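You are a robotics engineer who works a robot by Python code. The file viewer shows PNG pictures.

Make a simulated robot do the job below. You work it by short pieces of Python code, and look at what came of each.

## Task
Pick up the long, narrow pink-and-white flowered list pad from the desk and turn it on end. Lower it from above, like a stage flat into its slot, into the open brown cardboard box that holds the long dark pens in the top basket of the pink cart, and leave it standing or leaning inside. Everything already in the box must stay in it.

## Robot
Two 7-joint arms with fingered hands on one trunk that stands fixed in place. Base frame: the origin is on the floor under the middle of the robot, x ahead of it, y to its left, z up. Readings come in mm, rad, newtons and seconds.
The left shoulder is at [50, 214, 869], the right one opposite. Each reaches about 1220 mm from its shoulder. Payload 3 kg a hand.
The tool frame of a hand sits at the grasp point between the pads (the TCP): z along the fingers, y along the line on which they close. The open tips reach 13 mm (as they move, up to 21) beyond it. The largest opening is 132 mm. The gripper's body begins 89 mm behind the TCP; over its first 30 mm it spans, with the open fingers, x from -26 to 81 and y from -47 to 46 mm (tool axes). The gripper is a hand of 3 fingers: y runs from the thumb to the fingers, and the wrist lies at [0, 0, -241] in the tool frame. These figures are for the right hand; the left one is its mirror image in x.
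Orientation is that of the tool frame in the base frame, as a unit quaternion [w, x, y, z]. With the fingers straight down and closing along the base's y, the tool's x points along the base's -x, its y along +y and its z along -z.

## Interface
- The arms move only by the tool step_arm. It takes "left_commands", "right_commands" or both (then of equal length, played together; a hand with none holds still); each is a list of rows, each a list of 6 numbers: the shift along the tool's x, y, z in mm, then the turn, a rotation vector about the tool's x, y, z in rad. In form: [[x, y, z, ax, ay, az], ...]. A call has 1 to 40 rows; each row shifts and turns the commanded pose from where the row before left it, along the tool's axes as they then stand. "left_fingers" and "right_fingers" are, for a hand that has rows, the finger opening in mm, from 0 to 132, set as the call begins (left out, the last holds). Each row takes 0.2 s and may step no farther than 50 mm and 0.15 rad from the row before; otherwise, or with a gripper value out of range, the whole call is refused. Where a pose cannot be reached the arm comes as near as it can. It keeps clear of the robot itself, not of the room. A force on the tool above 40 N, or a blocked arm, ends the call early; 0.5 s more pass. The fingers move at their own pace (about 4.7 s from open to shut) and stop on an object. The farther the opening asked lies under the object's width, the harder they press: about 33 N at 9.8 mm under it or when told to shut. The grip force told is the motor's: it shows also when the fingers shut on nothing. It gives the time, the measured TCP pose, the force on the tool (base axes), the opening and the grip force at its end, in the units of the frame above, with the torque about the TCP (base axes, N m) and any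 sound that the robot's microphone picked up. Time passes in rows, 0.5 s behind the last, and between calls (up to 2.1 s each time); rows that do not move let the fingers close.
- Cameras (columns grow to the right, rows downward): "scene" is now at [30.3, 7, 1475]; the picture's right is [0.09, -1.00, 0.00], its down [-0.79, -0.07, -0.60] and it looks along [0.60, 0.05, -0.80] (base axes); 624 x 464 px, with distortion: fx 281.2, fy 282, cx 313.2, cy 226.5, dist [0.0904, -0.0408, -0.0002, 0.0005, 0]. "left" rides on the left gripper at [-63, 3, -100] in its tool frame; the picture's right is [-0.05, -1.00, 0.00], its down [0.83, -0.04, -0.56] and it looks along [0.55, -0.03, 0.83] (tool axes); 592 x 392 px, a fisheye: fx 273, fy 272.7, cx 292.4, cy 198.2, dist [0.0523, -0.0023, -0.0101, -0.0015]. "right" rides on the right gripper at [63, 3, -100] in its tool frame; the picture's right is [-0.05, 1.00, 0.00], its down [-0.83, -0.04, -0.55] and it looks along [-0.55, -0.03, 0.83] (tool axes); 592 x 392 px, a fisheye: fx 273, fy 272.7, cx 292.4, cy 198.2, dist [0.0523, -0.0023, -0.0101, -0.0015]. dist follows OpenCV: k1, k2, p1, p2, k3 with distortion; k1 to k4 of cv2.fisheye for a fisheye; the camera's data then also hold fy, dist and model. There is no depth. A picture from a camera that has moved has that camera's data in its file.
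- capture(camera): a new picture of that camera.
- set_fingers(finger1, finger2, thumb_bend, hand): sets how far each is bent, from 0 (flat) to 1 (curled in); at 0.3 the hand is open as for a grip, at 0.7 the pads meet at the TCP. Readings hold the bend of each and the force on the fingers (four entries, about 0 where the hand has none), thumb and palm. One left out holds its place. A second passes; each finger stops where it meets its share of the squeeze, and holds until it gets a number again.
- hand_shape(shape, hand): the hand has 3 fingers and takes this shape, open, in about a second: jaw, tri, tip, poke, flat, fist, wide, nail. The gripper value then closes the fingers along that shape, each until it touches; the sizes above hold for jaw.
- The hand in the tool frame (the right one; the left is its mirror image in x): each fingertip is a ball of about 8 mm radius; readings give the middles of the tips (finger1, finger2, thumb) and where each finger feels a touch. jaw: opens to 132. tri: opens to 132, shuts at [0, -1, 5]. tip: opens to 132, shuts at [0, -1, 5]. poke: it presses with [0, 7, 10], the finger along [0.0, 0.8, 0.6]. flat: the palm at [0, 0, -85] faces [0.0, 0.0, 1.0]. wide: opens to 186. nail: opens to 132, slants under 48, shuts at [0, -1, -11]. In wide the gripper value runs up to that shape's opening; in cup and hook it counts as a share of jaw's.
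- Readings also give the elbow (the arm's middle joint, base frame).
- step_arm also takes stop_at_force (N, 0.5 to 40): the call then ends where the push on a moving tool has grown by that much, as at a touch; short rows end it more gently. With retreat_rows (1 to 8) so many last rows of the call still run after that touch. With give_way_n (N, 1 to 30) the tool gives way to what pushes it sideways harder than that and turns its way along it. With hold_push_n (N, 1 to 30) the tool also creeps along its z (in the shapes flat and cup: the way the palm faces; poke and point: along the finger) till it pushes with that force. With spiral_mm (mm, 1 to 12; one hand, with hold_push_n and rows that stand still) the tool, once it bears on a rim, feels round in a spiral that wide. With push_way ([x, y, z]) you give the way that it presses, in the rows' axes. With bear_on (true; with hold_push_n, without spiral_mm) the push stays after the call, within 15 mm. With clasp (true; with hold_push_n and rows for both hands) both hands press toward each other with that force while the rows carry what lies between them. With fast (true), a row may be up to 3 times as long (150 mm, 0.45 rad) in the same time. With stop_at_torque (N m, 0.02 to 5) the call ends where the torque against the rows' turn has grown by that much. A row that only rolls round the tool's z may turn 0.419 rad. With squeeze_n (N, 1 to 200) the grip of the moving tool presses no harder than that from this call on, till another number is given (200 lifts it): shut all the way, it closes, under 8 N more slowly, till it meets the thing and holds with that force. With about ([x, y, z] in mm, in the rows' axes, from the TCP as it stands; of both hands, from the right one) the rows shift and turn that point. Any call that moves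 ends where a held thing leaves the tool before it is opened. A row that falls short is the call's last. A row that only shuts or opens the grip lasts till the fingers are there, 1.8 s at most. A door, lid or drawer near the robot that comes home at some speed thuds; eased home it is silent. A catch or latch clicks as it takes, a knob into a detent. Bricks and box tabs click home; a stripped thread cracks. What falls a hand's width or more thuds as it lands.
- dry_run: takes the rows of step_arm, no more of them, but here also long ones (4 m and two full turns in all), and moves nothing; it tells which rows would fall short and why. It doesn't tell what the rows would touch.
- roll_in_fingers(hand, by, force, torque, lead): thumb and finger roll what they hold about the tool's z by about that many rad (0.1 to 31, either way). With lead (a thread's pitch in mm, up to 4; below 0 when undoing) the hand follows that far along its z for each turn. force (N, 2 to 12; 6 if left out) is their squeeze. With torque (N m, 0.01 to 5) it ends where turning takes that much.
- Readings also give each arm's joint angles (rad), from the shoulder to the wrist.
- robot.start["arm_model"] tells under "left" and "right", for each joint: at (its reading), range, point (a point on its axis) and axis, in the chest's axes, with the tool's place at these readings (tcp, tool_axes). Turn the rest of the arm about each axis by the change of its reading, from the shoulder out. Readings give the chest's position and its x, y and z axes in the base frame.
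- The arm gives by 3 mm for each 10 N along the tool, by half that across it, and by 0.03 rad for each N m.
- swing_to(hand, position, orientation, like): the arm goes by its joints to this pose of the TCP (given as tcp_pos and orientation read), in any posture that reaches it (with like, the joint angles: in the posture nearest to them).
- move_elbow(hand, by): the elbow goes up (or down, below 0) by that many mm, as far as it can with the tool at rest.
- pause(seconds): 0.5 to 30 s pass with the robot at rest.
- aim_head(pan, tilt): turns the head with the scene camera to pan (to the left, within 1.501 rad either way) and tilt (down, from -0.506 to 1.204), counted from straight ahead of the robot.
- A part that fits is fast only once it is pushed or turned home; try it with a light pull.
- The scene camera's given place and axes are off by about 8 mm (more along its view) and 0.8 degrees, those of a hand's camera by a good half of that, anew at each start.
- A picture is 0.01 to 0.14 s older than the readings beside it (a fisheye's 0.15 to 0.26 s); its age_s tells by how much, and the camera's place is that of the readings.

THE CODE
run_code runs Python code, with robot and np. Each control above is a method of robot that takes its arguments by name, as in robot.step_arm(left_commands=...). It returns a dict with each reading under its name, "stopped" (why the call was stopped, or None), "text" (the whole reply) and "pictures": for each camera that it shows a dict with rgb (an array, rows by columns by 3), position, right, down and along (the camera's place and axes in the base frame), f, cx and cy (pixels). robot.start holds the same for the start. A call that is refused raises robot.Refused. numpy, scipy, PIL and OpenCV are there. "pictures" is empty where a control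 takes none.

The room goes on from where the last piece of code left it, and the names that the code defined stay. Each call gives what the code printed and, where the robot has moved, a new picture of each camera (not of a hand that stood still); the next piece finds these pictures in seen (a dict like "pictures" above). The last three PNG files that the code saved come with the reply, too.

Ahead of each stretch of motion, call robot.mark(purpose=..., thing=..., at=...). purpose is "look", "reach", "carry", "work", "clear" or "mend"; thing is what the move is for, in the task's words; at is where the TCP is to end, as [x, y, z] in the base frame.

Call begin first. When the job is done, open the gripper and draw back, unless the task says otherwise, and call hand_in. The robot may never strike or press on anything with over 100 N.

Request:
begin()

```text
The code runs in /workdir/runs/start0.
clock: 0.0
left_tcp_pos: [695.9, 271.3, 1014.1]
left_orientation: [0.0, 0.0, 1.0, 0.0]
left_wrist_force: [0.5, -0.4, -0.7]
left_ft_torque: [0.0, -0.02, -0.03]
left_width: 131.8
left_finger_force: 0.1
left_shape: jaw
left_bend: [0.3, 0.3, 0.3]
left_finger forces: [0.0, 0.0, 0.0, 0.0, 0.0, 0.1]
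left_fingertips: [[-12.5, 74.5, 5.3], [12.2, 73.9, 5.4], [0.2, -75.3, 4.4]]
left_joint angles: [0.082, 0.237, 0.007, 0.216, -0.009, 0.522, 1.482]
left_elbow: [453.1, 252.8, 1361.7]
right_tcp_pos: [554.1, -299.6, 1044.8]
right_orientation: [0.0, 0.0, 1.0, 0.0]
right_wrist_force: [0.2, 0.7, 0.3]
right_ft_torque: [0.03, 0.0, -0.01]
right_width: 132.0
right_finger_force: 0.0
right_shape: jaw
right_bend: [0.3, 0.3, 0.3]
right_finger forces: [0.1, 0.0, 0.1, 0.0, 0.1, 0.0]
right_fingertips: [[12.1, 74.1, 4.7], [-12.4, 74.3, 4.3], [0.5, -74.9, 3.4]]
right_joint angles: [0.185, 0.103, -0.016, 0.367, 0.03, 0.454, -1.754]
right_elbow: [328.8, -257.2, 1428.6]
chest position: [0.8, -0.1, 954.0]
chest axes: [[1.0, 0.0, 0.0], [0.0, 1.0, 0.0], [0.0, 0.0, 1.0]]
head pan, tilt: [0.087, 0.923]
at 0 s; pictures: scene, right, left
```

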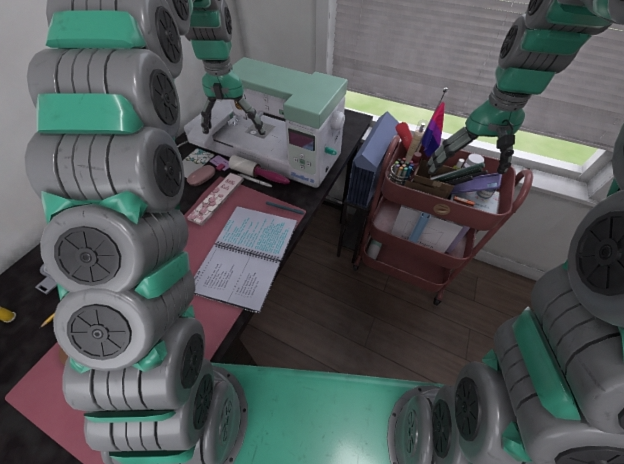

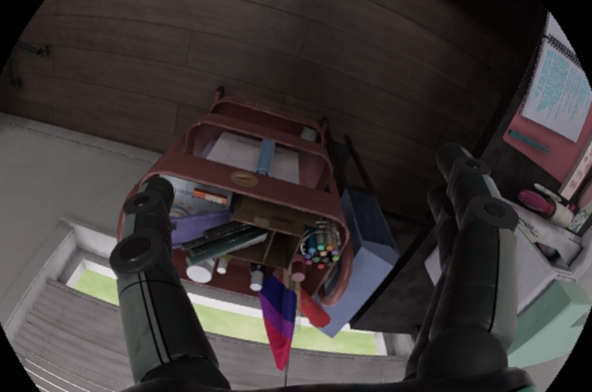

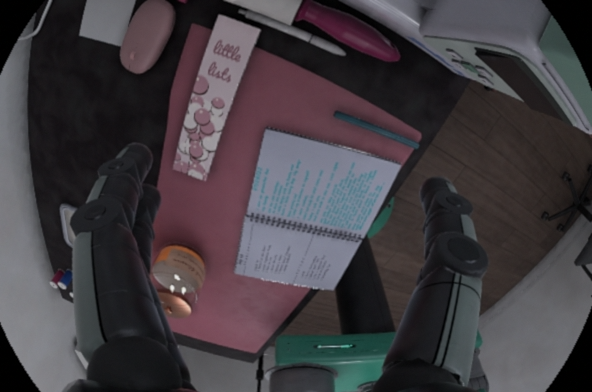

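```python
from PIL import Image
import cv2, json
S=robot.start
print(S.keys())
for k,p in S['pictures'].items():
    print(k,{a:(b if a!='rgb' else b.shape) for a,b in p.items()})
print(S['arm_model'])
def save(img,name,box=None,s=3,gamma=1.0):
    a=np.asarray(img)
    if box is not None:
        a=a[box[1]:box[3],box[0]:box[2]]
    a=(255*(a/255.)**gamma).astype(np.uint8)
    a=cv2.resize(a,None,fx=s,fy=s,interpolation=cv2.INTER_CUBIC)
    Image.fromarray(a).save(name)
P0=S['pictures']
save(P0['scene']['rgb'],'a.png',(340,70,560,310),5,0.7)
save(P0['right']['rgb'],'b.png',(140,130,380,330),5,0.6)
save(P0['left']['rgb'],'c.png',(100,0,360,220),5,0.8)
```

```text
dict_keys(['stopped', 'text', 'clock', 'left_tcp_pos', 'left_orientation', 'left_wrist_force', 'left_ft_torque', 'left_width', 'left_finger_force', 'left_shape', 'left_bend', 'left_finger forces', 'left_fingertips', 'left_joint angles', 'left_elbow', 'right_tcp_pos', 'right_orientation', 'right_wrist_force', 'right_ft_torque', 'right_width', 'right_finger_force', 'right_shape', 'right_bend', 'right_finger forces', 'right_fingertips', 'right_joint angles', 'right_elbow', 'chest position', 'chest axes', 'head pan, tilt', 'pictures', 'arm_model'])
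scene {'position': array([  30.3,    7. , 1475. ]), 'right': array([ 0.0873, -0.9962,  0.    ]), 'down': array([-0.794 , -0.0696, -0.6039]), 'along': array([ 0.6016,  0.0527, -0.7971]), 'f': 281.2, 'cx': 313.2, 'cy': 226.5, 'fy': 282.0, 'dist': array([ 0.0904, -0.0408, -0.0002,  0.0005,  0.    ]), 'model': 'radial', 'age_s': 0.042, 'rgb': (464, 624, 3)}
right {'position': array([ 492. , -296.8, 1144.5]), 'right': array([0.0501, 0.9987, 0.0012]), 'down': array([ 0.8308, -0.0424,  0.555 ]), 'along': array([ 0.5543, -0.0269, -0.8319]), 'f': 273.0, 'cx': 292.4, 'cy': 198.2, 'fy': 272.7, 'dist': array([ 0.0523, -0.0023, -0.0101, -0.0015]), 'model': 'fisheye', 'age_s': 0.177, 'rgb': (392, 592, 3)}
left {'position': array([ 759. ,  275.5, 1114.5]), 'right': array([ 0.0517, -0.9986,  0.    ]), 'down': array([-0.831 , -0.043 ,  0.5546]), 'along': array([-0.5539, -0.0287, -0.8321]), 'f': 273.0, 'cx': 292.4, 'cy': 198.2, 'fy': 272.7, 'dist': array([ 0.0523, -0.0023, -0.0101, -0.0015]), 'model': 'fisheye', 'age_s': 0.164, 'rgb': (392, 592, 3)}
{'left': {'at': [0.08168, 0.23702, 0.00628, 0.2166, -0.00942, 0.52133, 1.48109], 'range': [[-2.46091, 2.46091], [-0.41888, 0.64577], [-0.62832, 0.62832], [-0.29671, 0.64577], [-2.86234, 2.86234], [-0.68068, 0.68068], [-3.00197, 3.00197]], 'point': [[50.0, 213.8, -85.0], [102.2, 218.0, 141.0], [200.7, 226.6, 255.8], [452.8, 250.7, 405.7], [528.2, 257.4, 405.2], [696.1, 272.5, 300.9], [696.1, 272.5, 240.9]], 'axis': [[0.0, 0.0, 1.0], [-0.2445, 2.99, 0.0], [-1.5102, -0.1235, 1.3054], [-0.3585, 3.9837, -0.0378], [-0.996, -0.0896, 0.0071], [-0.2687, 2.9879, -0.0001], [0.0, 0.0, 1.0]], 'slides': [False, False, False, False, False, False, False], 'tcp': [696.1, 272.5, 59.5], 'tool_axes': [[-1.0, 0.0, 0.0], [0.0, 1.0, 0.0], [0.0, 0.0, -1.0]]}, 'right':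 {'at': [0.18588, 0.10332, -0.01501, 0.36704, 0.02897, 0.45466, -1.75336], 'range': [[-2.46091, 2.46091], [-0.41888, 0.64577], [-0.62832, 0.62832], [-0.29671, 0.64577], [-2.86234, 2.86234], [-0.68068, 0.68068], [-3.00197, 3.00197]], 'point': [[50.0, -213.7, -85.0], [73.0, -218.1, 149.5], [118.6, -225.5, 293.8], [327.2, -257.5, 475.0], [400.1, -270.9, 459.4], [554.5, -299.5, 331.3], [554.5, -299.5, 271.3]], 'axis': [[0.0, 0.0, -1.0], [0.5542, 2.9484, 0.0], [1.8718, -0.3518, -0.6105], [0.7027, 3.9361, -0.1139], [0.9623, -0.1778, -0.2058], [0.5449, 2.9501, -0.0002], [-0.0003, 0.0, -1.0]], 'slides': [False, False, False, False, False, False, False], 'tcp': [554.4, -299.5, 89.9], 'tool_axes': [[-1.0, 0.0001, 0.0003], [0.0001, 1.0, 0.0], [-0.0003, 0.0, -1.0]]}}
at 0 s; pictures: a.png, b.png, c.png
```

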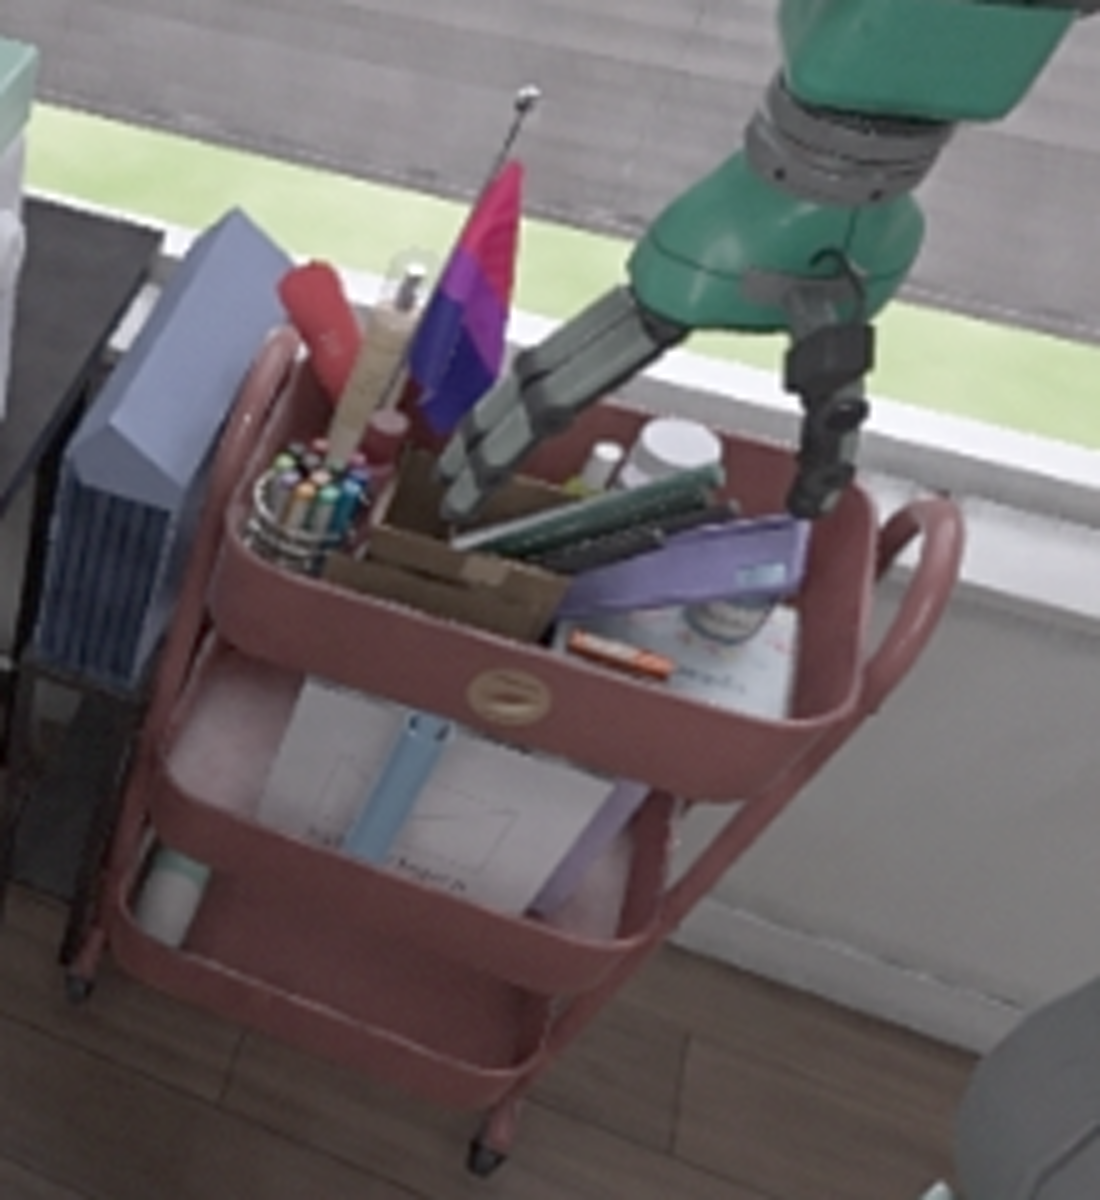

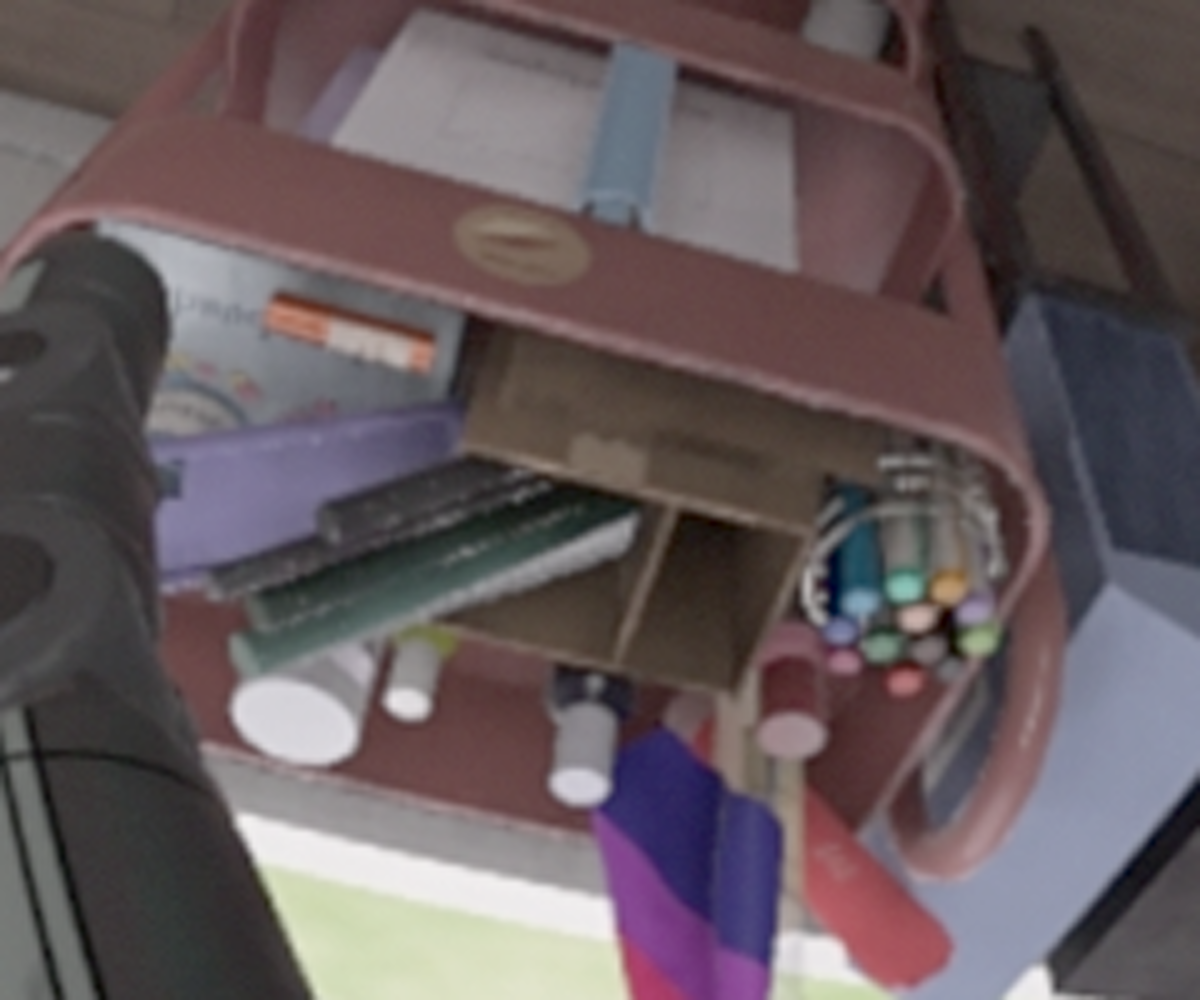

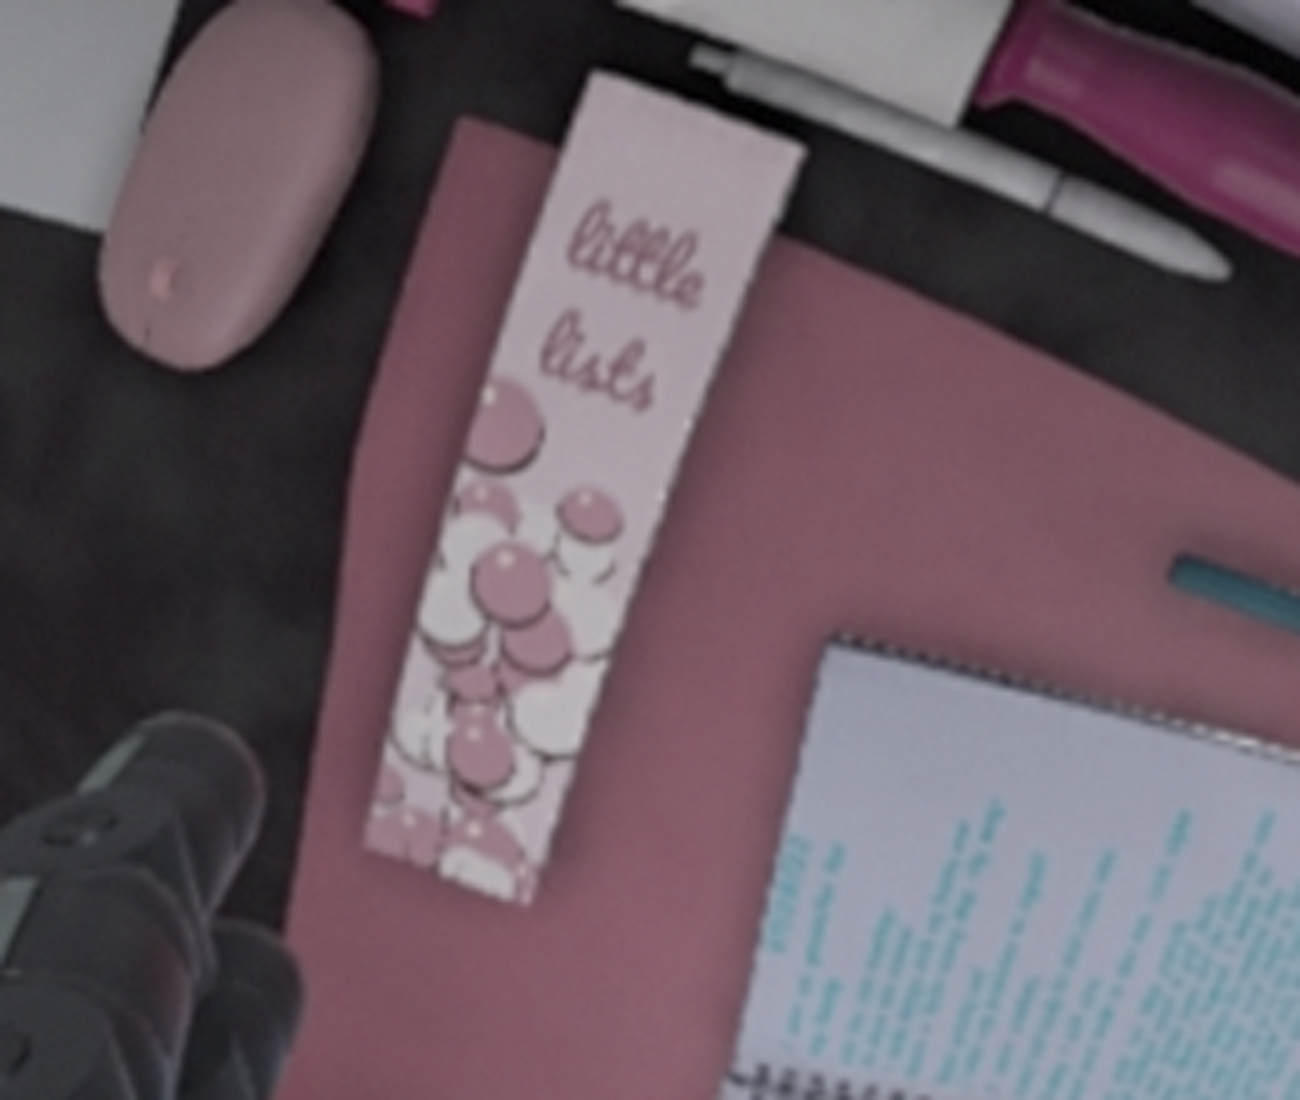

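```python
from scipy.spatial.transform import Rotation as Rot
from scipy.optimize import least_squares
def Kmat(p): return np.array([[p['f'],0,p['cx']],[0,p['fy'],p['cy']],[0,0,1.]])
def Rcam(p):
    R=np.stack([p['right'],p['down'],p['along']],1).astype(float)
    u,_,vt=np.linalg.svd(R); return u@vt
def ray(p,u,v):
    pt=np.array([[[u,v]]],float)
    if p['model']=='fisheye':
        xy=cv2.fisheye.undistortPoints(pt,Kmat(p),np.array(p['dist'],float))[0,0]
    else:
        xy=cv2.undistortPointsIter(pt,Kmat(p),np.array(p['dist'],float),None,None,(3,100,1e-9))[0,0]
    d=Rcam(p)@np.array([xy[0],xy[1],1.]); return np.array(p['position'],float),d/np.linalg.norm(d)
def proj(p,X):
    X=np.atleast_2d(np.array(X,float)); c=(X-p['position'])@Rcam(p)
    if p['model']=='fisheye':
        r=np.hypot(c[:,0],c[:,1]); th=np.arctan2(r,c[:,2]); k=p['dist']
        td=th*(1+k[0]*th**2+k[1]*th**4+k[2]*th**6+k[3]*th**8)
        return np.stack([p['f']*td*c[:,0]/np.maximum(r,1e-9)+p['cx'],p['fy']*td*c[:,1]/np.maximum(r,1e-9)+p['cy']],1)
    uv,_=cv2.projectPoints(c.reshape(-1,1,3),np.zeros(3),np.zeros(3),Kmat(p),np.array(p['dist'],float))
    return uv[:,0]
def onz(p,u,v,z):
    o,d=ray(p,u,v); return o+d*(z-o[2])/d[2]
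def tri(*obs):
    A=np.zeros((3,3));b=np.zeros(3);rs=[]
    for p,u,v in obs:
        o,d=ray(p,u,v);M=np.eye(3)-np.outer(d,d);A+=M;b+=M@o;rs.append((o,M))
    X=np.linalg.solve(A,b)
    return X,[round(float(np.linalg.norm(M@(X-o))),1) for o,M in rs]
def avg(cam,n=8):
    ims=[]
    for i in range(n):
        p=robot.capture(camera=cam)['pictures'][cam]; ims.append(p['rgb'].astype(float))
    p=dict(p);p['rgb']=np.mean(ims,0);return p
def zoom(p,name,box,s=8,gamma=0.7,pts=None,lines=None,grid=10):
    a=np.asarray(p['rgb'],float)[box[1]:box[3],box[0]:box[2]]
    a=(255*(a/255.)**gamma).astype(np.float32)
    a=np.clip(cv2.resize(a,None,fx=s,fy=s,interpolation=cv2.INTER_CUBIC),0,255).astype(np.uint8).copy()
    f=lambda u,v:(int(round((u-box[0]+.5)*s-.5)),int(round((v-box[1]+.5)*s-.5)))
    if grid:
        for u in range(-(-box[0]//grid)*grid,box[2],grid):
            x=f(u,0)[0];cv2.line(a,(x,0),(x,10),(255,255,0),1);cv2.putText(a,str(u),(x-12,22),0,0.4,(255,255,0),1)
        for v in range(-(-box[1]//grid)*grid,box[3],grid):
            y=f(0,v)[1];cv2.line(a,(0,y),(10,y),(255,255,0),1);cv2.putText(a,str(v),(12,y+4),0,0.4,(255,255,0),1)
    if pts is not None:
        for u,v in proj(p,pts): cv2.circle(a,f(u,v),3,(0,255,0),1)
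    if lines is not None:
        for A,B in lines:
            uv=proj(p,np.linspace(A,B,12))
            for i in range(11): cv2.line(a,f(*uv[i]),f(*uv[i+1]),(0,255,0),1)
    Image.fromarray(a).save(name)
np.set_printoptions(precision=3,suppress=True)
A0={c:avg(c,6) for c in ['scene','left','right']}
zoom(A0['scene'],'a.png',(170,150,280,250),10,0.8)
zoom(A0['scene'],'b.png',(380,135,500,225),10,0.55)
zoom(A0['right'],'c.png',(200,180,330,290),9,0.5)
```

```text
at 0 s; pictures: a.png, b.png, c.png
```

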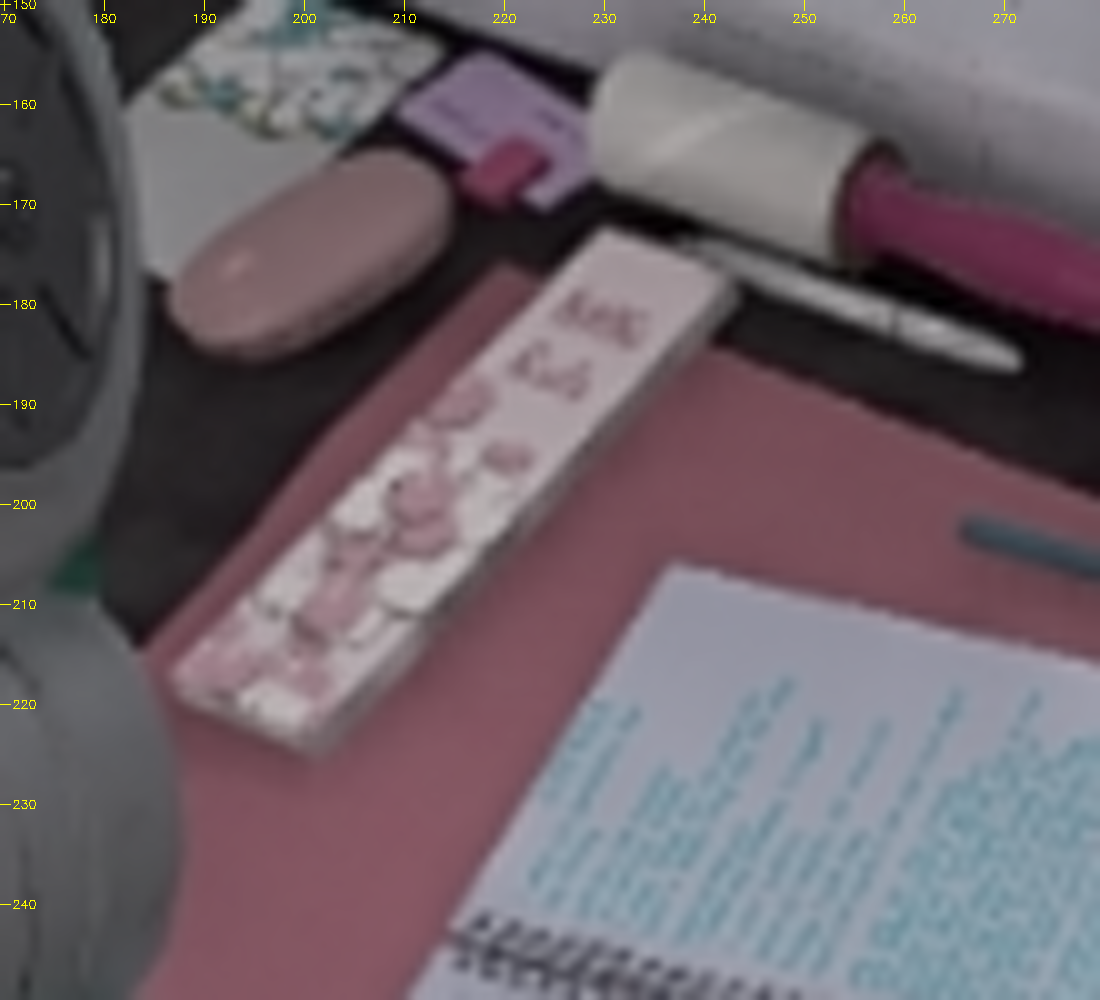

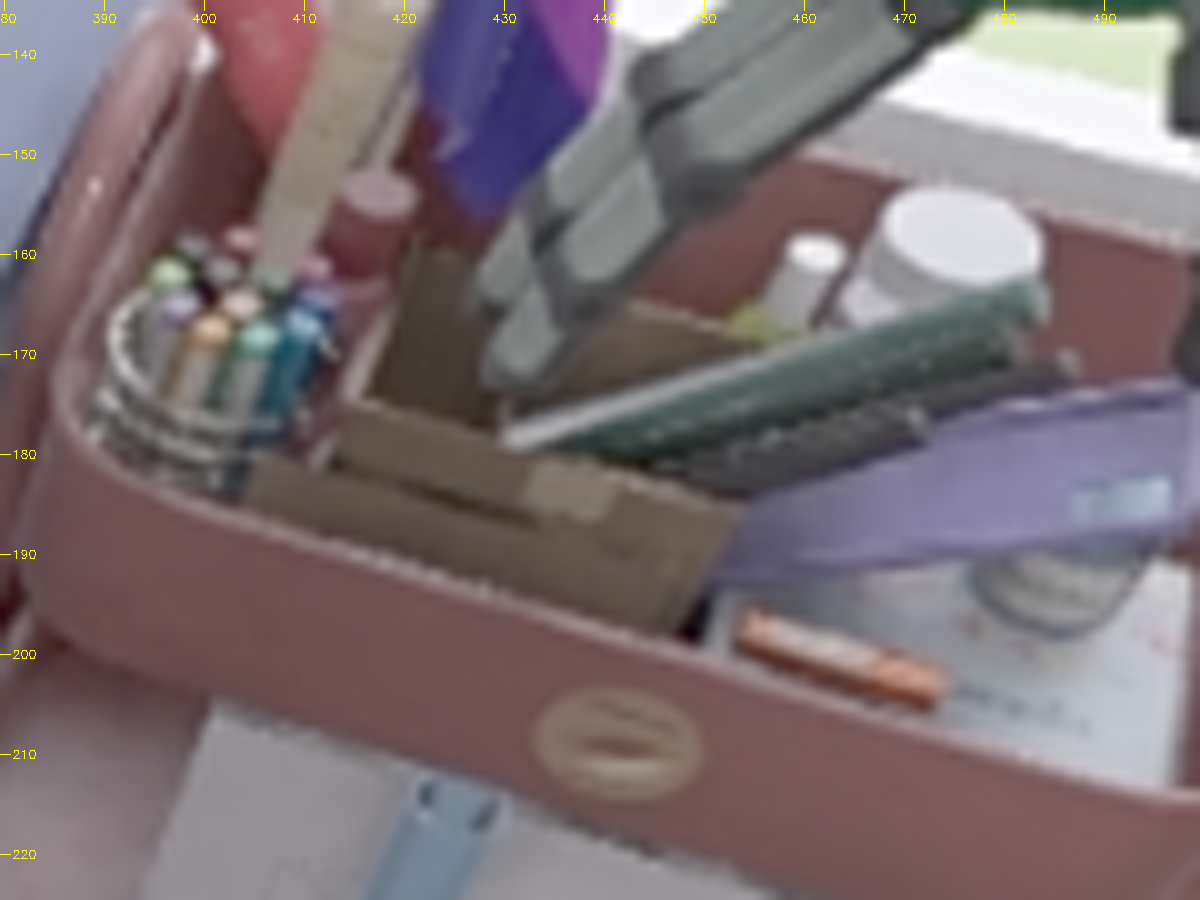

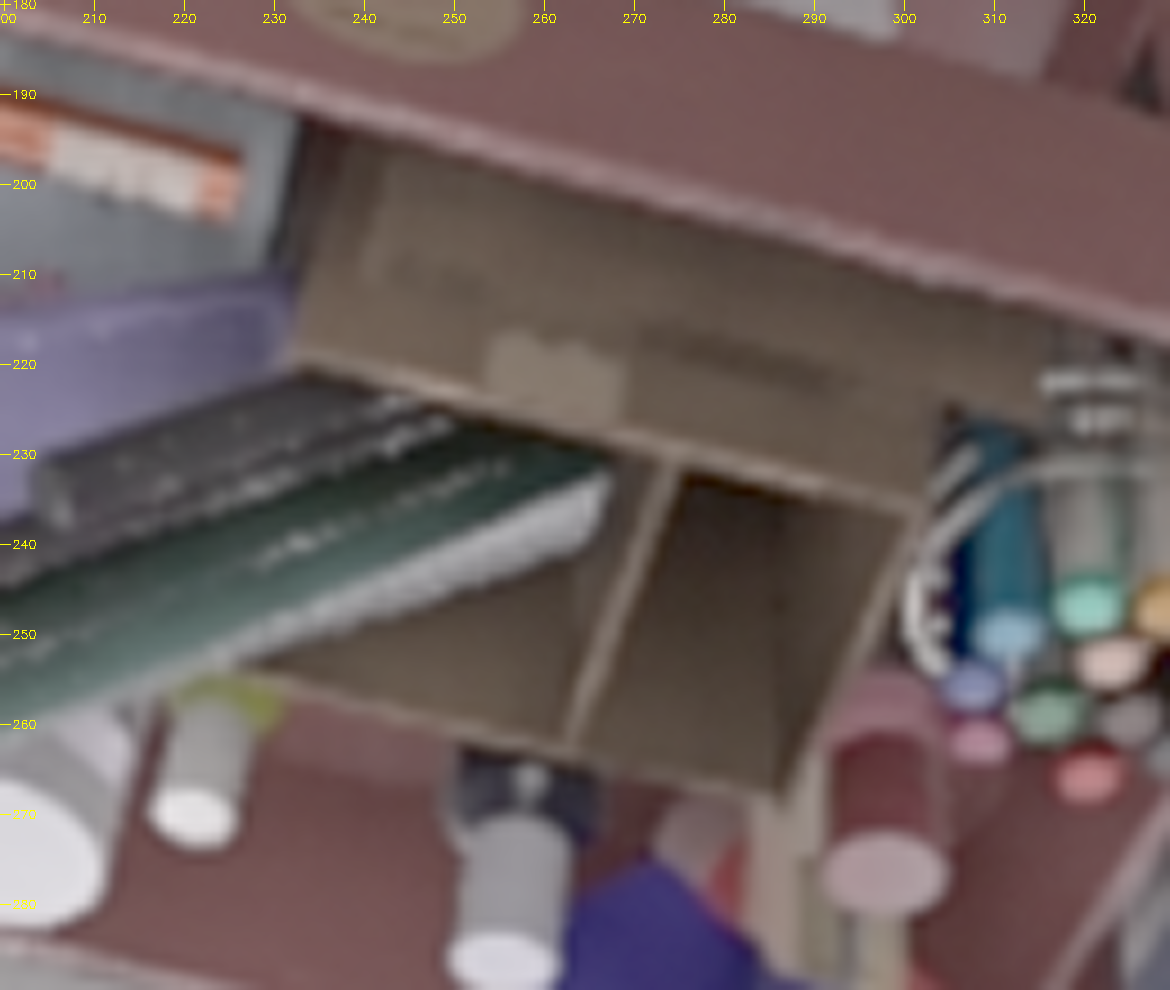

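```python
sc,L0,R0=A0['scene'],A0['left'],A0['right']
pl=[(218.2,13.6),(260.8,29.4),(205.8,181),(172.2,168.8)]
ps=[(229.6,172.3),(242.3,177.1),(200.1,223.1),(186.8,217.6)]
C=[]
for a,b in zip(pl,ps):
    X,e=tri((L0,*a),(sc,*b));C.append(X);print(X,e)
C=np.array(C);print([np.linalg.norm(C[i]-C[(i+1)%4]) for i in range(4)])
print('mat corner',tri((L0,191.5,23),(sc,220,175.8)))
print('nb corner',tri((L0,265,127.5),(sc,236.8,205.8)))
print('pen tip',tri((L0,346,54),(sc,271.7,186)))
print('teal',tri((L0,335,114),(sc,266,202.3)))
print('box')
for n,a,b in [('NL',(300.9,236.2),(414.1,174.4)),('NR',(231.8,219),(453.8,185.4)),('FL',(286.2,267.9),(421.1,158.9)),('divN',(274.3,230.3),(429.5,178.7)),
   ('redcap',(298,276.5),(417.6,153.8)),('white small',(221.2,270.3),(461.1,160)),('white big',(199,274),(475.8,158)),('mint',(320.6,247),(405.2,168.5)),('badge',(244.3,178),(441.3,209)),('greenpen top',(188.5,260),(483,164.5)),('flag top',(282,370),(443,102))]:
    print(n,tri((R0,*a),(sc,*b)))
zoom(L0,'a.png',(150,0,290,200),6,0.8)
zoom(R0,'b.png',(200,240,350,392),7,0.7)
zoom(sc,'c.png',(150,30,400,330),4,0.6)
```

```text
[783.018 371.226 768.745] [7.2, 7.2]
[762.352 319.536 770.606] [7.2, 7.2]
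[547.932 403.66  764.274] [6.6, 6.6]
[567.213 455.361 762.049] [4.9, 4.9]
[np.float64(55.69961648185495), np.float64(230.41948813340466), np.float64(55.22430206651412), np.float64(231.72183823464903)]
mat corner (array([774.715, 408.788, 755.195]), [6.2, 6.2])
nb corner (array([634.546, 311.535, 760.271]), [5.4, 5.4])
pen tip (array([738.812, 212.931, 760.964]), [5.0, 5.0])
teal (array([659.305, 218.372, 761.449]), [4.8, 4.8])
box
NL (array([ 847.344, -296.567,  749.557]), [2.6, 2.6])
NR (array([ 786.175, -418.803,  764.195]), [1.7, 1.7])
FL (array([ 933.692, -331.221,  752.646]), [2.1, 2.1])
divN (array([ 824.408, -346.189,  754.425]), [1.7, 1.7])
redcap (array([ 921.627, -306.51 ,  786.331]), [0.9, 0.9])
white small (array([ 920.184, -468.47 ,  767.408]), [0.9, 0.9])
white big (array([ 924.194, -517.615,  775.537]), [1.4, 1.4])
mint (array([ 859.187, -260.493,  767.367]), [0.7, 0.7])
badge (array([ 752.356, -403.121,  676.557]), [2.2, 2.2])
greenpen top (array([ 827.658, -495.896,  825.888]), [1.8, 1.8])
flag top (array([ 959.04 , -337.57 ,  965.832]), [0.2, 0.2])
at 0 s; pictures: a.png, b.png, c.png
```

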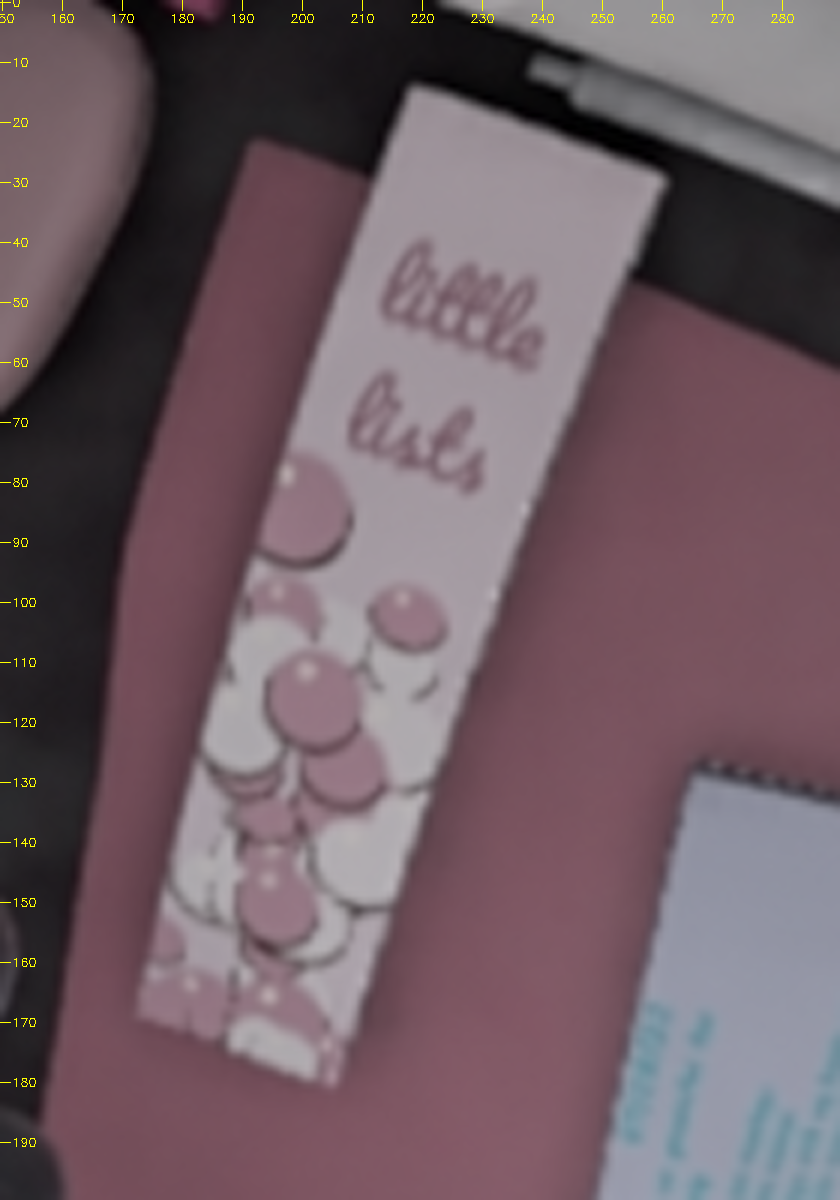

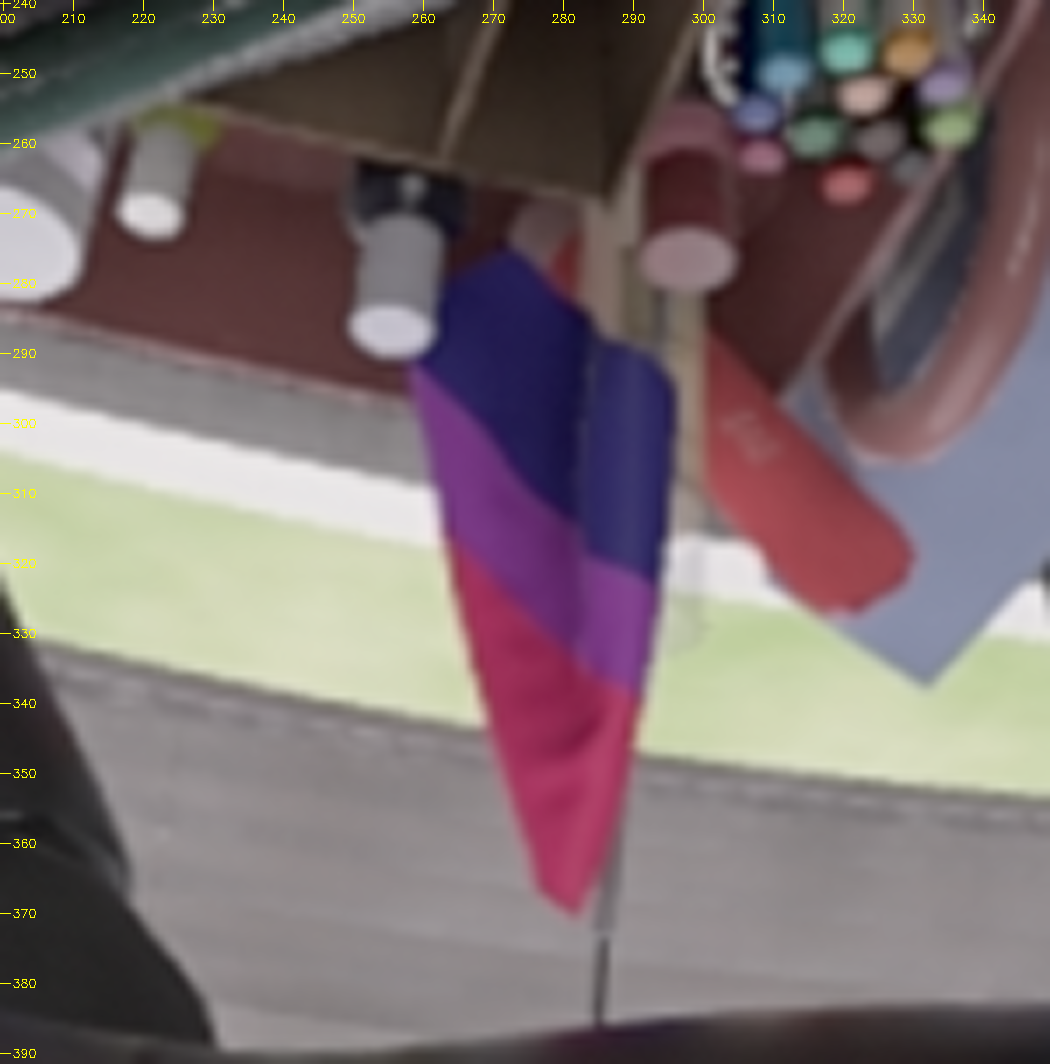

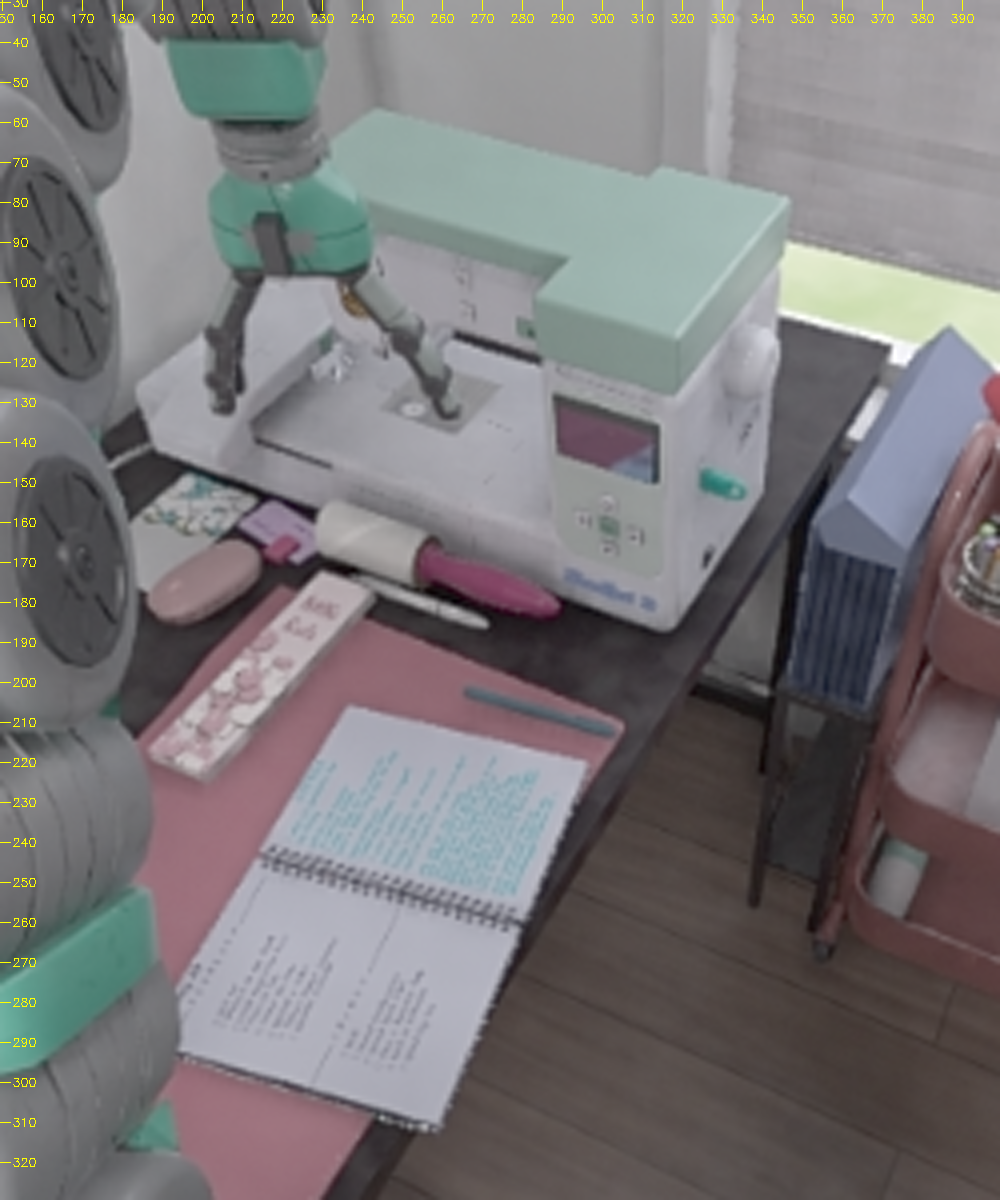

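```python
def q2R(q): return Rot.from_quat([q[1],q[2],q[3],q[0]]).as_matrix()
def R2q(R):
    x,y,z,w=Rot.from_matrix(R).as_quat();return [w,x,y,z]
def Rz(d): return Rot.from_euler('z',d,degrees=True).as_matrix()
def Ry(d): return Rot.from_euler('y',d,degrees=True).as_matrix()
def Rx(d): return Rot.from_euler('x',d,degrees=True).as_matrix()
RD=np.diag([-1.,1,-1])
def pose(r,h): return np.array(r[h+'_tcp_pos'],float),q2R(r[h+'_orientation'])
def rows_of(poses):
    out=[]
    for (p0,Ra),(p1,Rb) in zip(poses[:-1],poses[1:]):
        out.append([float(x) for x in list(Ra.T@(np.array(p1)-p0))+list(Rot.from_matrix(Ra.T@Rb).as_rotvec())])
    return out
last=S
print('machine front right bottom',onz(sc,316,187,750),'left front',onz(sc,190,145,750))
for z in (1000,1030,1060): print(z,onz(sc,319,112,z),onz(sc,347,78,z),onz(sc,283,102,z),onz(sc,292,94,z),onz(sc,240,78,z))
print('folder',tri((R0,332,337.5),(sc,387,111)),tri((R0,361.5,245),(sc,375,167)))
print('candle',onz(L0,180,262,755),onz(L0,172,305,850))
print('basket rim', tri((R0,241,192),(sc,442,197.5)),'basket bottom',tri((R0,250,168),(sc,438,219)))
print(proj(sc,[C[2],C[2]-[0,0,12]]))
pL,RL=pose(S,'left')
Rg=Rz(-21.4)@RD
for hd,pos in [(-90,(554,-300,900)),(-90,(554,-200,900)),(-70,(560,-200,900)),(-60,(580,-150,900))]:
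    Rh=Rz(hd)@Ry(-90)@RD
    ps_=[(pL,RL),(np.array([665,387,775.]),Rg),(np.array([640,360,930.]),Rg),(np.array(pos,float),Rh)]
    print(hd,pos,Rh[:,2],robot.dry_run(left_commands=rows_of(ps_))['text'])
pR,RR=pose(S,'right')
print(robot.dry_run(right_commands=rows_of([(pR,RR),(np.array([880,-335,1040.]),Rz(-22)@RD),(np.array([880,-335,840.]),Rz(-22)@RD)]))['text'])
```

```text
machine front right bottom [756.153  60.459 750.   ] left front [943.771 586.105 750.   ]
1000 [ 818.603   58.669 1000.   ] [1027.881  -20.788 1000.   ] [ 862.689  174.226 1000.   ] [ 911.49   152.447 1000.   ] [ 993.322  340.182 1000.   ]
1030 [ 768.815   55.405 1030.   ] [ 964.876  -19.033 1030.   ] [ 810.117  163.664 1030.   ] [ 855.836  143.261 1030.   ] [ 932.5    319.139 1030.   ]
1060 [ 719.028   52.142 1060.   ] [ 901.871  -17.278 1060.   ] [ 757.545  153.103 1060.   ] [ 800.182  134.074 1060.   ] [ 871.677  298.096 1060.   ]
folder (array([1241.289, -218.598,  762.346]), [0.8, 0.8]) (array([ 915.109, -163.066,  715.392]), [4.2, 4.2])
candle [352.453 482.717 755.   ] [337.87  473.297 850.   ]
basket rim (array([ 763.24 , -398.369,  719.361]), [9.5, 9.5]) basket bottom (array([ 752.162, -403.839,  625.195]), [4.4, 4.4])
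[[202.374 223.502]
 [203.569 225.812]]
-90 (554, -300, 900) [ 0. -1. -0.] every row is in reach
left fingertips at the last pose, as now bent (base frame): [[628.0, -304.0, 911.0], [628.0, -304.0, 887.0], [479.0, -303.0, 899.0]]
-90 (554, -200, 900) [ 0. -1. -0.] every row is in reach
left fingertips at the last pose, as now bent (base frame): [[628.0, -204.0, 911.0], [628.0, -204.0, 887.0], [479.0, -203.0, 899.0]]
-70 (560, -200, 900) [ 0.342 -0.94  -0.   ] every row is in reach
left fingertips at the last pose, as now bent (base frame): [[631.0, -178.0, 911.0], [631.0, -178.0, 887.0], [491.0, -228.0, 899.0]]
-60 (580, -150, 900) [ 0.5   -0.866 -0.   ] every row is in reach
left fingertips at the last pose, as now bent (base frame): [[647.0, -116.0, 911.0], [647.0, -116.0, 887.0], [517.0, -190.0, 899.0]]
right hand would fall short: row 1, 2 (row 1: joint 6 at its end (1 is at the shoulder); short by 110.0 mm and 0.122 rad; no clear posture reaches the last pose from here; it does with the tool turned by [0.105, -0.244, 0.0] rad about the base axes)
right fingertips at the last pose, as now bent (base frame): [[897.0, -262.0, 834.0], [919.0, -271.0, 834.0], [852.0, -404.0, 835.0]]
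at 0 s; pictures: scene
```

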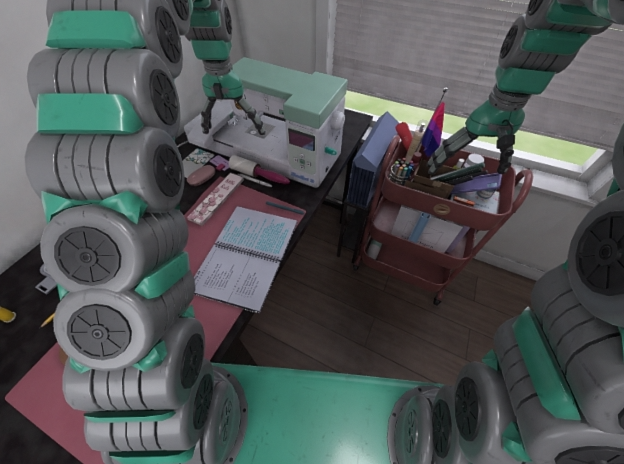

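```python
def dr(h,poses):
    t=robot.dry_run(**{h+'_commands':rows_of(poses)})['text']
    return t.split('\n')[0]
for t in (20,30,40,50,60,75):
    Rt=Rz(-22)@Ry(-t)@RD
    print('R tilt',t,dr('right',[(pR,RR),(np.array([620,-250,1020.]),Rt),(np.array([880,-335,1020.]),Rt),(np.array([880,-335,830.]),Rt)]))
for hd in (-70,-90,-110):
    Rh=Rz(hd)@Ry(-85)@RD
    print('L',hd,dr('left',[(pL,RL),(np.array([600,-100,1000.]),Rh),(np.array([880,-335,1000.]),Rh),(np.array([880,-335,840.]),Rh)]))
# fit arm model
def fk(q,par,side,full=False):
    h0,l2,l23,l3,l34,l4,l45,l56,l6,l67,l7=par
    s=1 if side=='left' else -1
    p=np.array([50.,213.8*s,869.]);R=Rz(np.degrees(q[0])*s);pts=[p.copy()];G={}
    def adv(l):
        nonlocal p
        p=p+R[:,2]*l;pts.append(p.copy())
    adv(h0);g=[]
    for i in range(3):
        g.append(p.copy());R=R@Ry(np.degrees(q[1]));adv(l2 if i<2 else l23)
    G[1]=g;g=[]
    for i in range(2):
        g.append(p.copy());R=R@Rx(-s*np.degrees(q[2]));adv(l3 if i<1 else l34)
    G[2]=g;g=[]
    for i in range(4):
        g.append(p.copy());R=R@Ry(np.degrees(q[3]));adv(l4 if i<3 else l45)
    G[3]=g;G[4]=[p.copy()];R=R@Rz(-s*np.degrees(q[4]));adv(l56);g=[]
    for i in range(3):
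        g.append(p.copy());R=R@Ry(np.degrees(q[5]));adv(l6 if i<2 else l67)
    G[5]=g;G[6]=[p.copy()];R=R@Rz(-s*np.degrees(q[6]));adv(l7)
    return (p,R,np.array(pts),G) if full else (p,R)
for s in('left','right'):
    m=S['arm_model'][s];q=m['at'];print(s,3*q[1]+4*q[3]+3*q[5])
    p,R=fk(q,[100]*11,s);print(R)
```

```text
R tilt 20 every row is in reach
R tilt 30 every row is in reach
R tilt 40 every row is in reach
R tilt 50 every row is in reach
R tilt 60 every row is in reach
R tilt 75 right hand would fall short: row 1, 2 (row 1: joint 4 at its end (1 is at the shoulder); short by 22.0 mm and 0.367 rad; another posture of the arm reaches the last pose)
L -70 every row is in reach
L -90 left hand would fall short: row 2, 3 (row 2: the arm can't take that pose from this posture; short by 64.0 mm and 0.0 rad; no clear posture reaches the last pose from here; it does with the tool turned by [0.367, -0.035, 0.367] rad about the base axes)
L -110 left hand would fall short: row 2, 3 (row 2: the arm can't take that pose from this posture; short by 178.0 mm and 0.0 rad; no clear posture reaches the last pose from here)
left 3.14145
[[ 0. -1.  0.]
 [-1. -0. -0.]
 [ 0. -0. -1.]]
right 3.1421
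[[-0.    -1.    -0.001]
 [-1.     0.    -0.   ]
 [ 0.     0.001 -1.   ]]
at 0 s; pictures: scene
```

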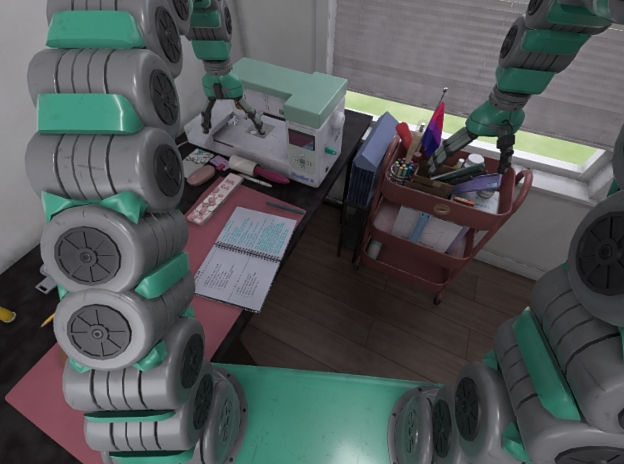

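```python
chest=np.array(S['chest position'])
def fk(q,par,side,full=False):
    h0,l2,l23,l3,l34,l4,l45,l56,l6,l67,l7=par
    s=1 if side=='left' else -1
    p=np.array([50.,213.8*s,869.]);R=Rz(np.degrees(q[0])*s);pts=[p.copy()];G={};AX={}
    def adv(l):
        nonlocal p
        p=p+R[:,2]*l;pts.append(p.copy())
    adv(h0);g=[]
    for i in range(3):
        g.append(p.copy());R=R@Ry(np.degrees(q[1]));adv(l2 if i<2 else l23)
    G[1]=g;g=[];AX[2]=-s*R[:,0]*2
    for i in range(2):
        g.append(p.copy());R=R@Rx(-s*np.degrees(q[2]));adv(l3 if i<1 else l34)
    G[2]=g;g=[]
    for i in range(4):
        g.append(p.copy());R=R@Ry(np.degrees(q[3]));adv(l4 if i<3 else l45)
    G[3]=g;G[4]=[p.copy()];AX[4]=-s*R[:,2];R=R@Rz(-s*np.degrees(q[4]));adv(l56);g=[]
    for i in range(3):
        g.append(p.copy());R=R@Ry(np.degrees(q[5]));adv(l6 if i<2 else l67)
    G[5]=g;G[6]=[p.copy()];R=R@Rz(-s*np.degrees(q[6]))@Rz(90*s);adv(l7)
    return (p,R,np.array(pts),G) if full else (p,R)
for mode in ('mean','last','first'):
    x0=np.array([100,75,75,75,75,75,75,75,65,60,181.])
    def res(x):
        r=[]
        for s in('left','right'):
            m=S['arm_model'][s];p,R,pts,G=fk(m['at'],x,s,True)
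            for j in range(1,7):
                g={'mean':np.mean(G[j],0),'last':G[j][-1],'first':G[j][0]}[mode]
                r+=list(g-np.array(m['point'][j])-[0,0,954])
            r+=list(p-np.array(m['tcp'])-[0,0,954])
        return np.r_[r,0.01*(x-x0)]
    o=least_squares(res,x0);print(mode,o.x,np.abs(o.fun).max())
    if mode=='last': PAR=o.x
for s in('left','right'): print(fk(S['arm_model'][s]['at'],PAR,s,True)[:3])
```

```text
mean [ 57.809 123.314  52.209  62.525  15.309 106.594  21.603  19.292 130.046
  14.345 181.398] 95.36139489485214
last [ 85.017  75.738  74.816  76.713  75.571  75.845  75.693  65.436  75.751
  60.    181.4  ] 0.1733076570870935
first [ 230.262 -139.102  439.255 -115.78   360.588  -40.018  260.04   176.224
   -5.732  115.84   181.403] 112.65433144046796
(array([ 696.139,  272.652, 1013.544]), array([[-1., -0.,  0.],
       [-0.,  1., -0.],
       [-0., -0., -1.]]), array([[  50.   ,  213.8  ,  869.   ],
       [  50.   ,  213.8  ,  954.017],
       [  67.724,  215.251, 1027.637],
       [ 102.182,  218.072, 1095.023],
       [ 150.847,  222.056, 1151.709],
       [ 200.705,  226.62 , 1209.83 ],
       [ 249.78 ,  231.59 , 1267.083],
       [ 310.19 ,  237.469, 1312.564],
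       [ 378.935,  243.964, 1343.938],
       [ 452.802,  250.772, 1359.74 ],
       [ 528.188,  257.561, 1359.233],
       [ 593.359,  263.43 , 1358.794],
       [ 658.53 ,  269.295, 1320.628],
       [ 696.112,  272.673, 1254.944],
       [ 696.119,  272.668, 1194.944],
       [ 696.139,  272.652, 1013.544]]))
(array([ 554.326, -299.573, 1043.856]), array([[ 1.   , -0.   , -0.001],
       [-0.   , -1.   , -0.   ],
       [-0.001,  0.   , -1.   ]]), array([[  50.   , -213.8  ,  869.   ],
       [  50.   , -213.8  ,  954.017],
       [  57.677, -215.244, 1029.35 ],
       [  72.948, -218.115, 1103.477],
       [  95.376, -222.333, 1174.727],
       [ 118.582, -225.525, 1247.776],
       [ 141.644, -227.554, 1319.713],
       [ 188.722, -234.245, 1378.8  ],
       [ 253.461, -244.699, 1416.905],
       [ 327.236, -257.525, 1428.953],
       [ 400.074, -270.985, 1413.369],
       [ 463.042, -282.621, 1399.896],
       [ 521.795, -293.487, 1353.331],
       [ 554.468, -299.54 , 1285.256],
       [ 554.433, -299.548, 1225.256],
       [ 554.326, -299.573, 1043.856]]))
at 0 s; pictures: none, as the robot has not moved
```

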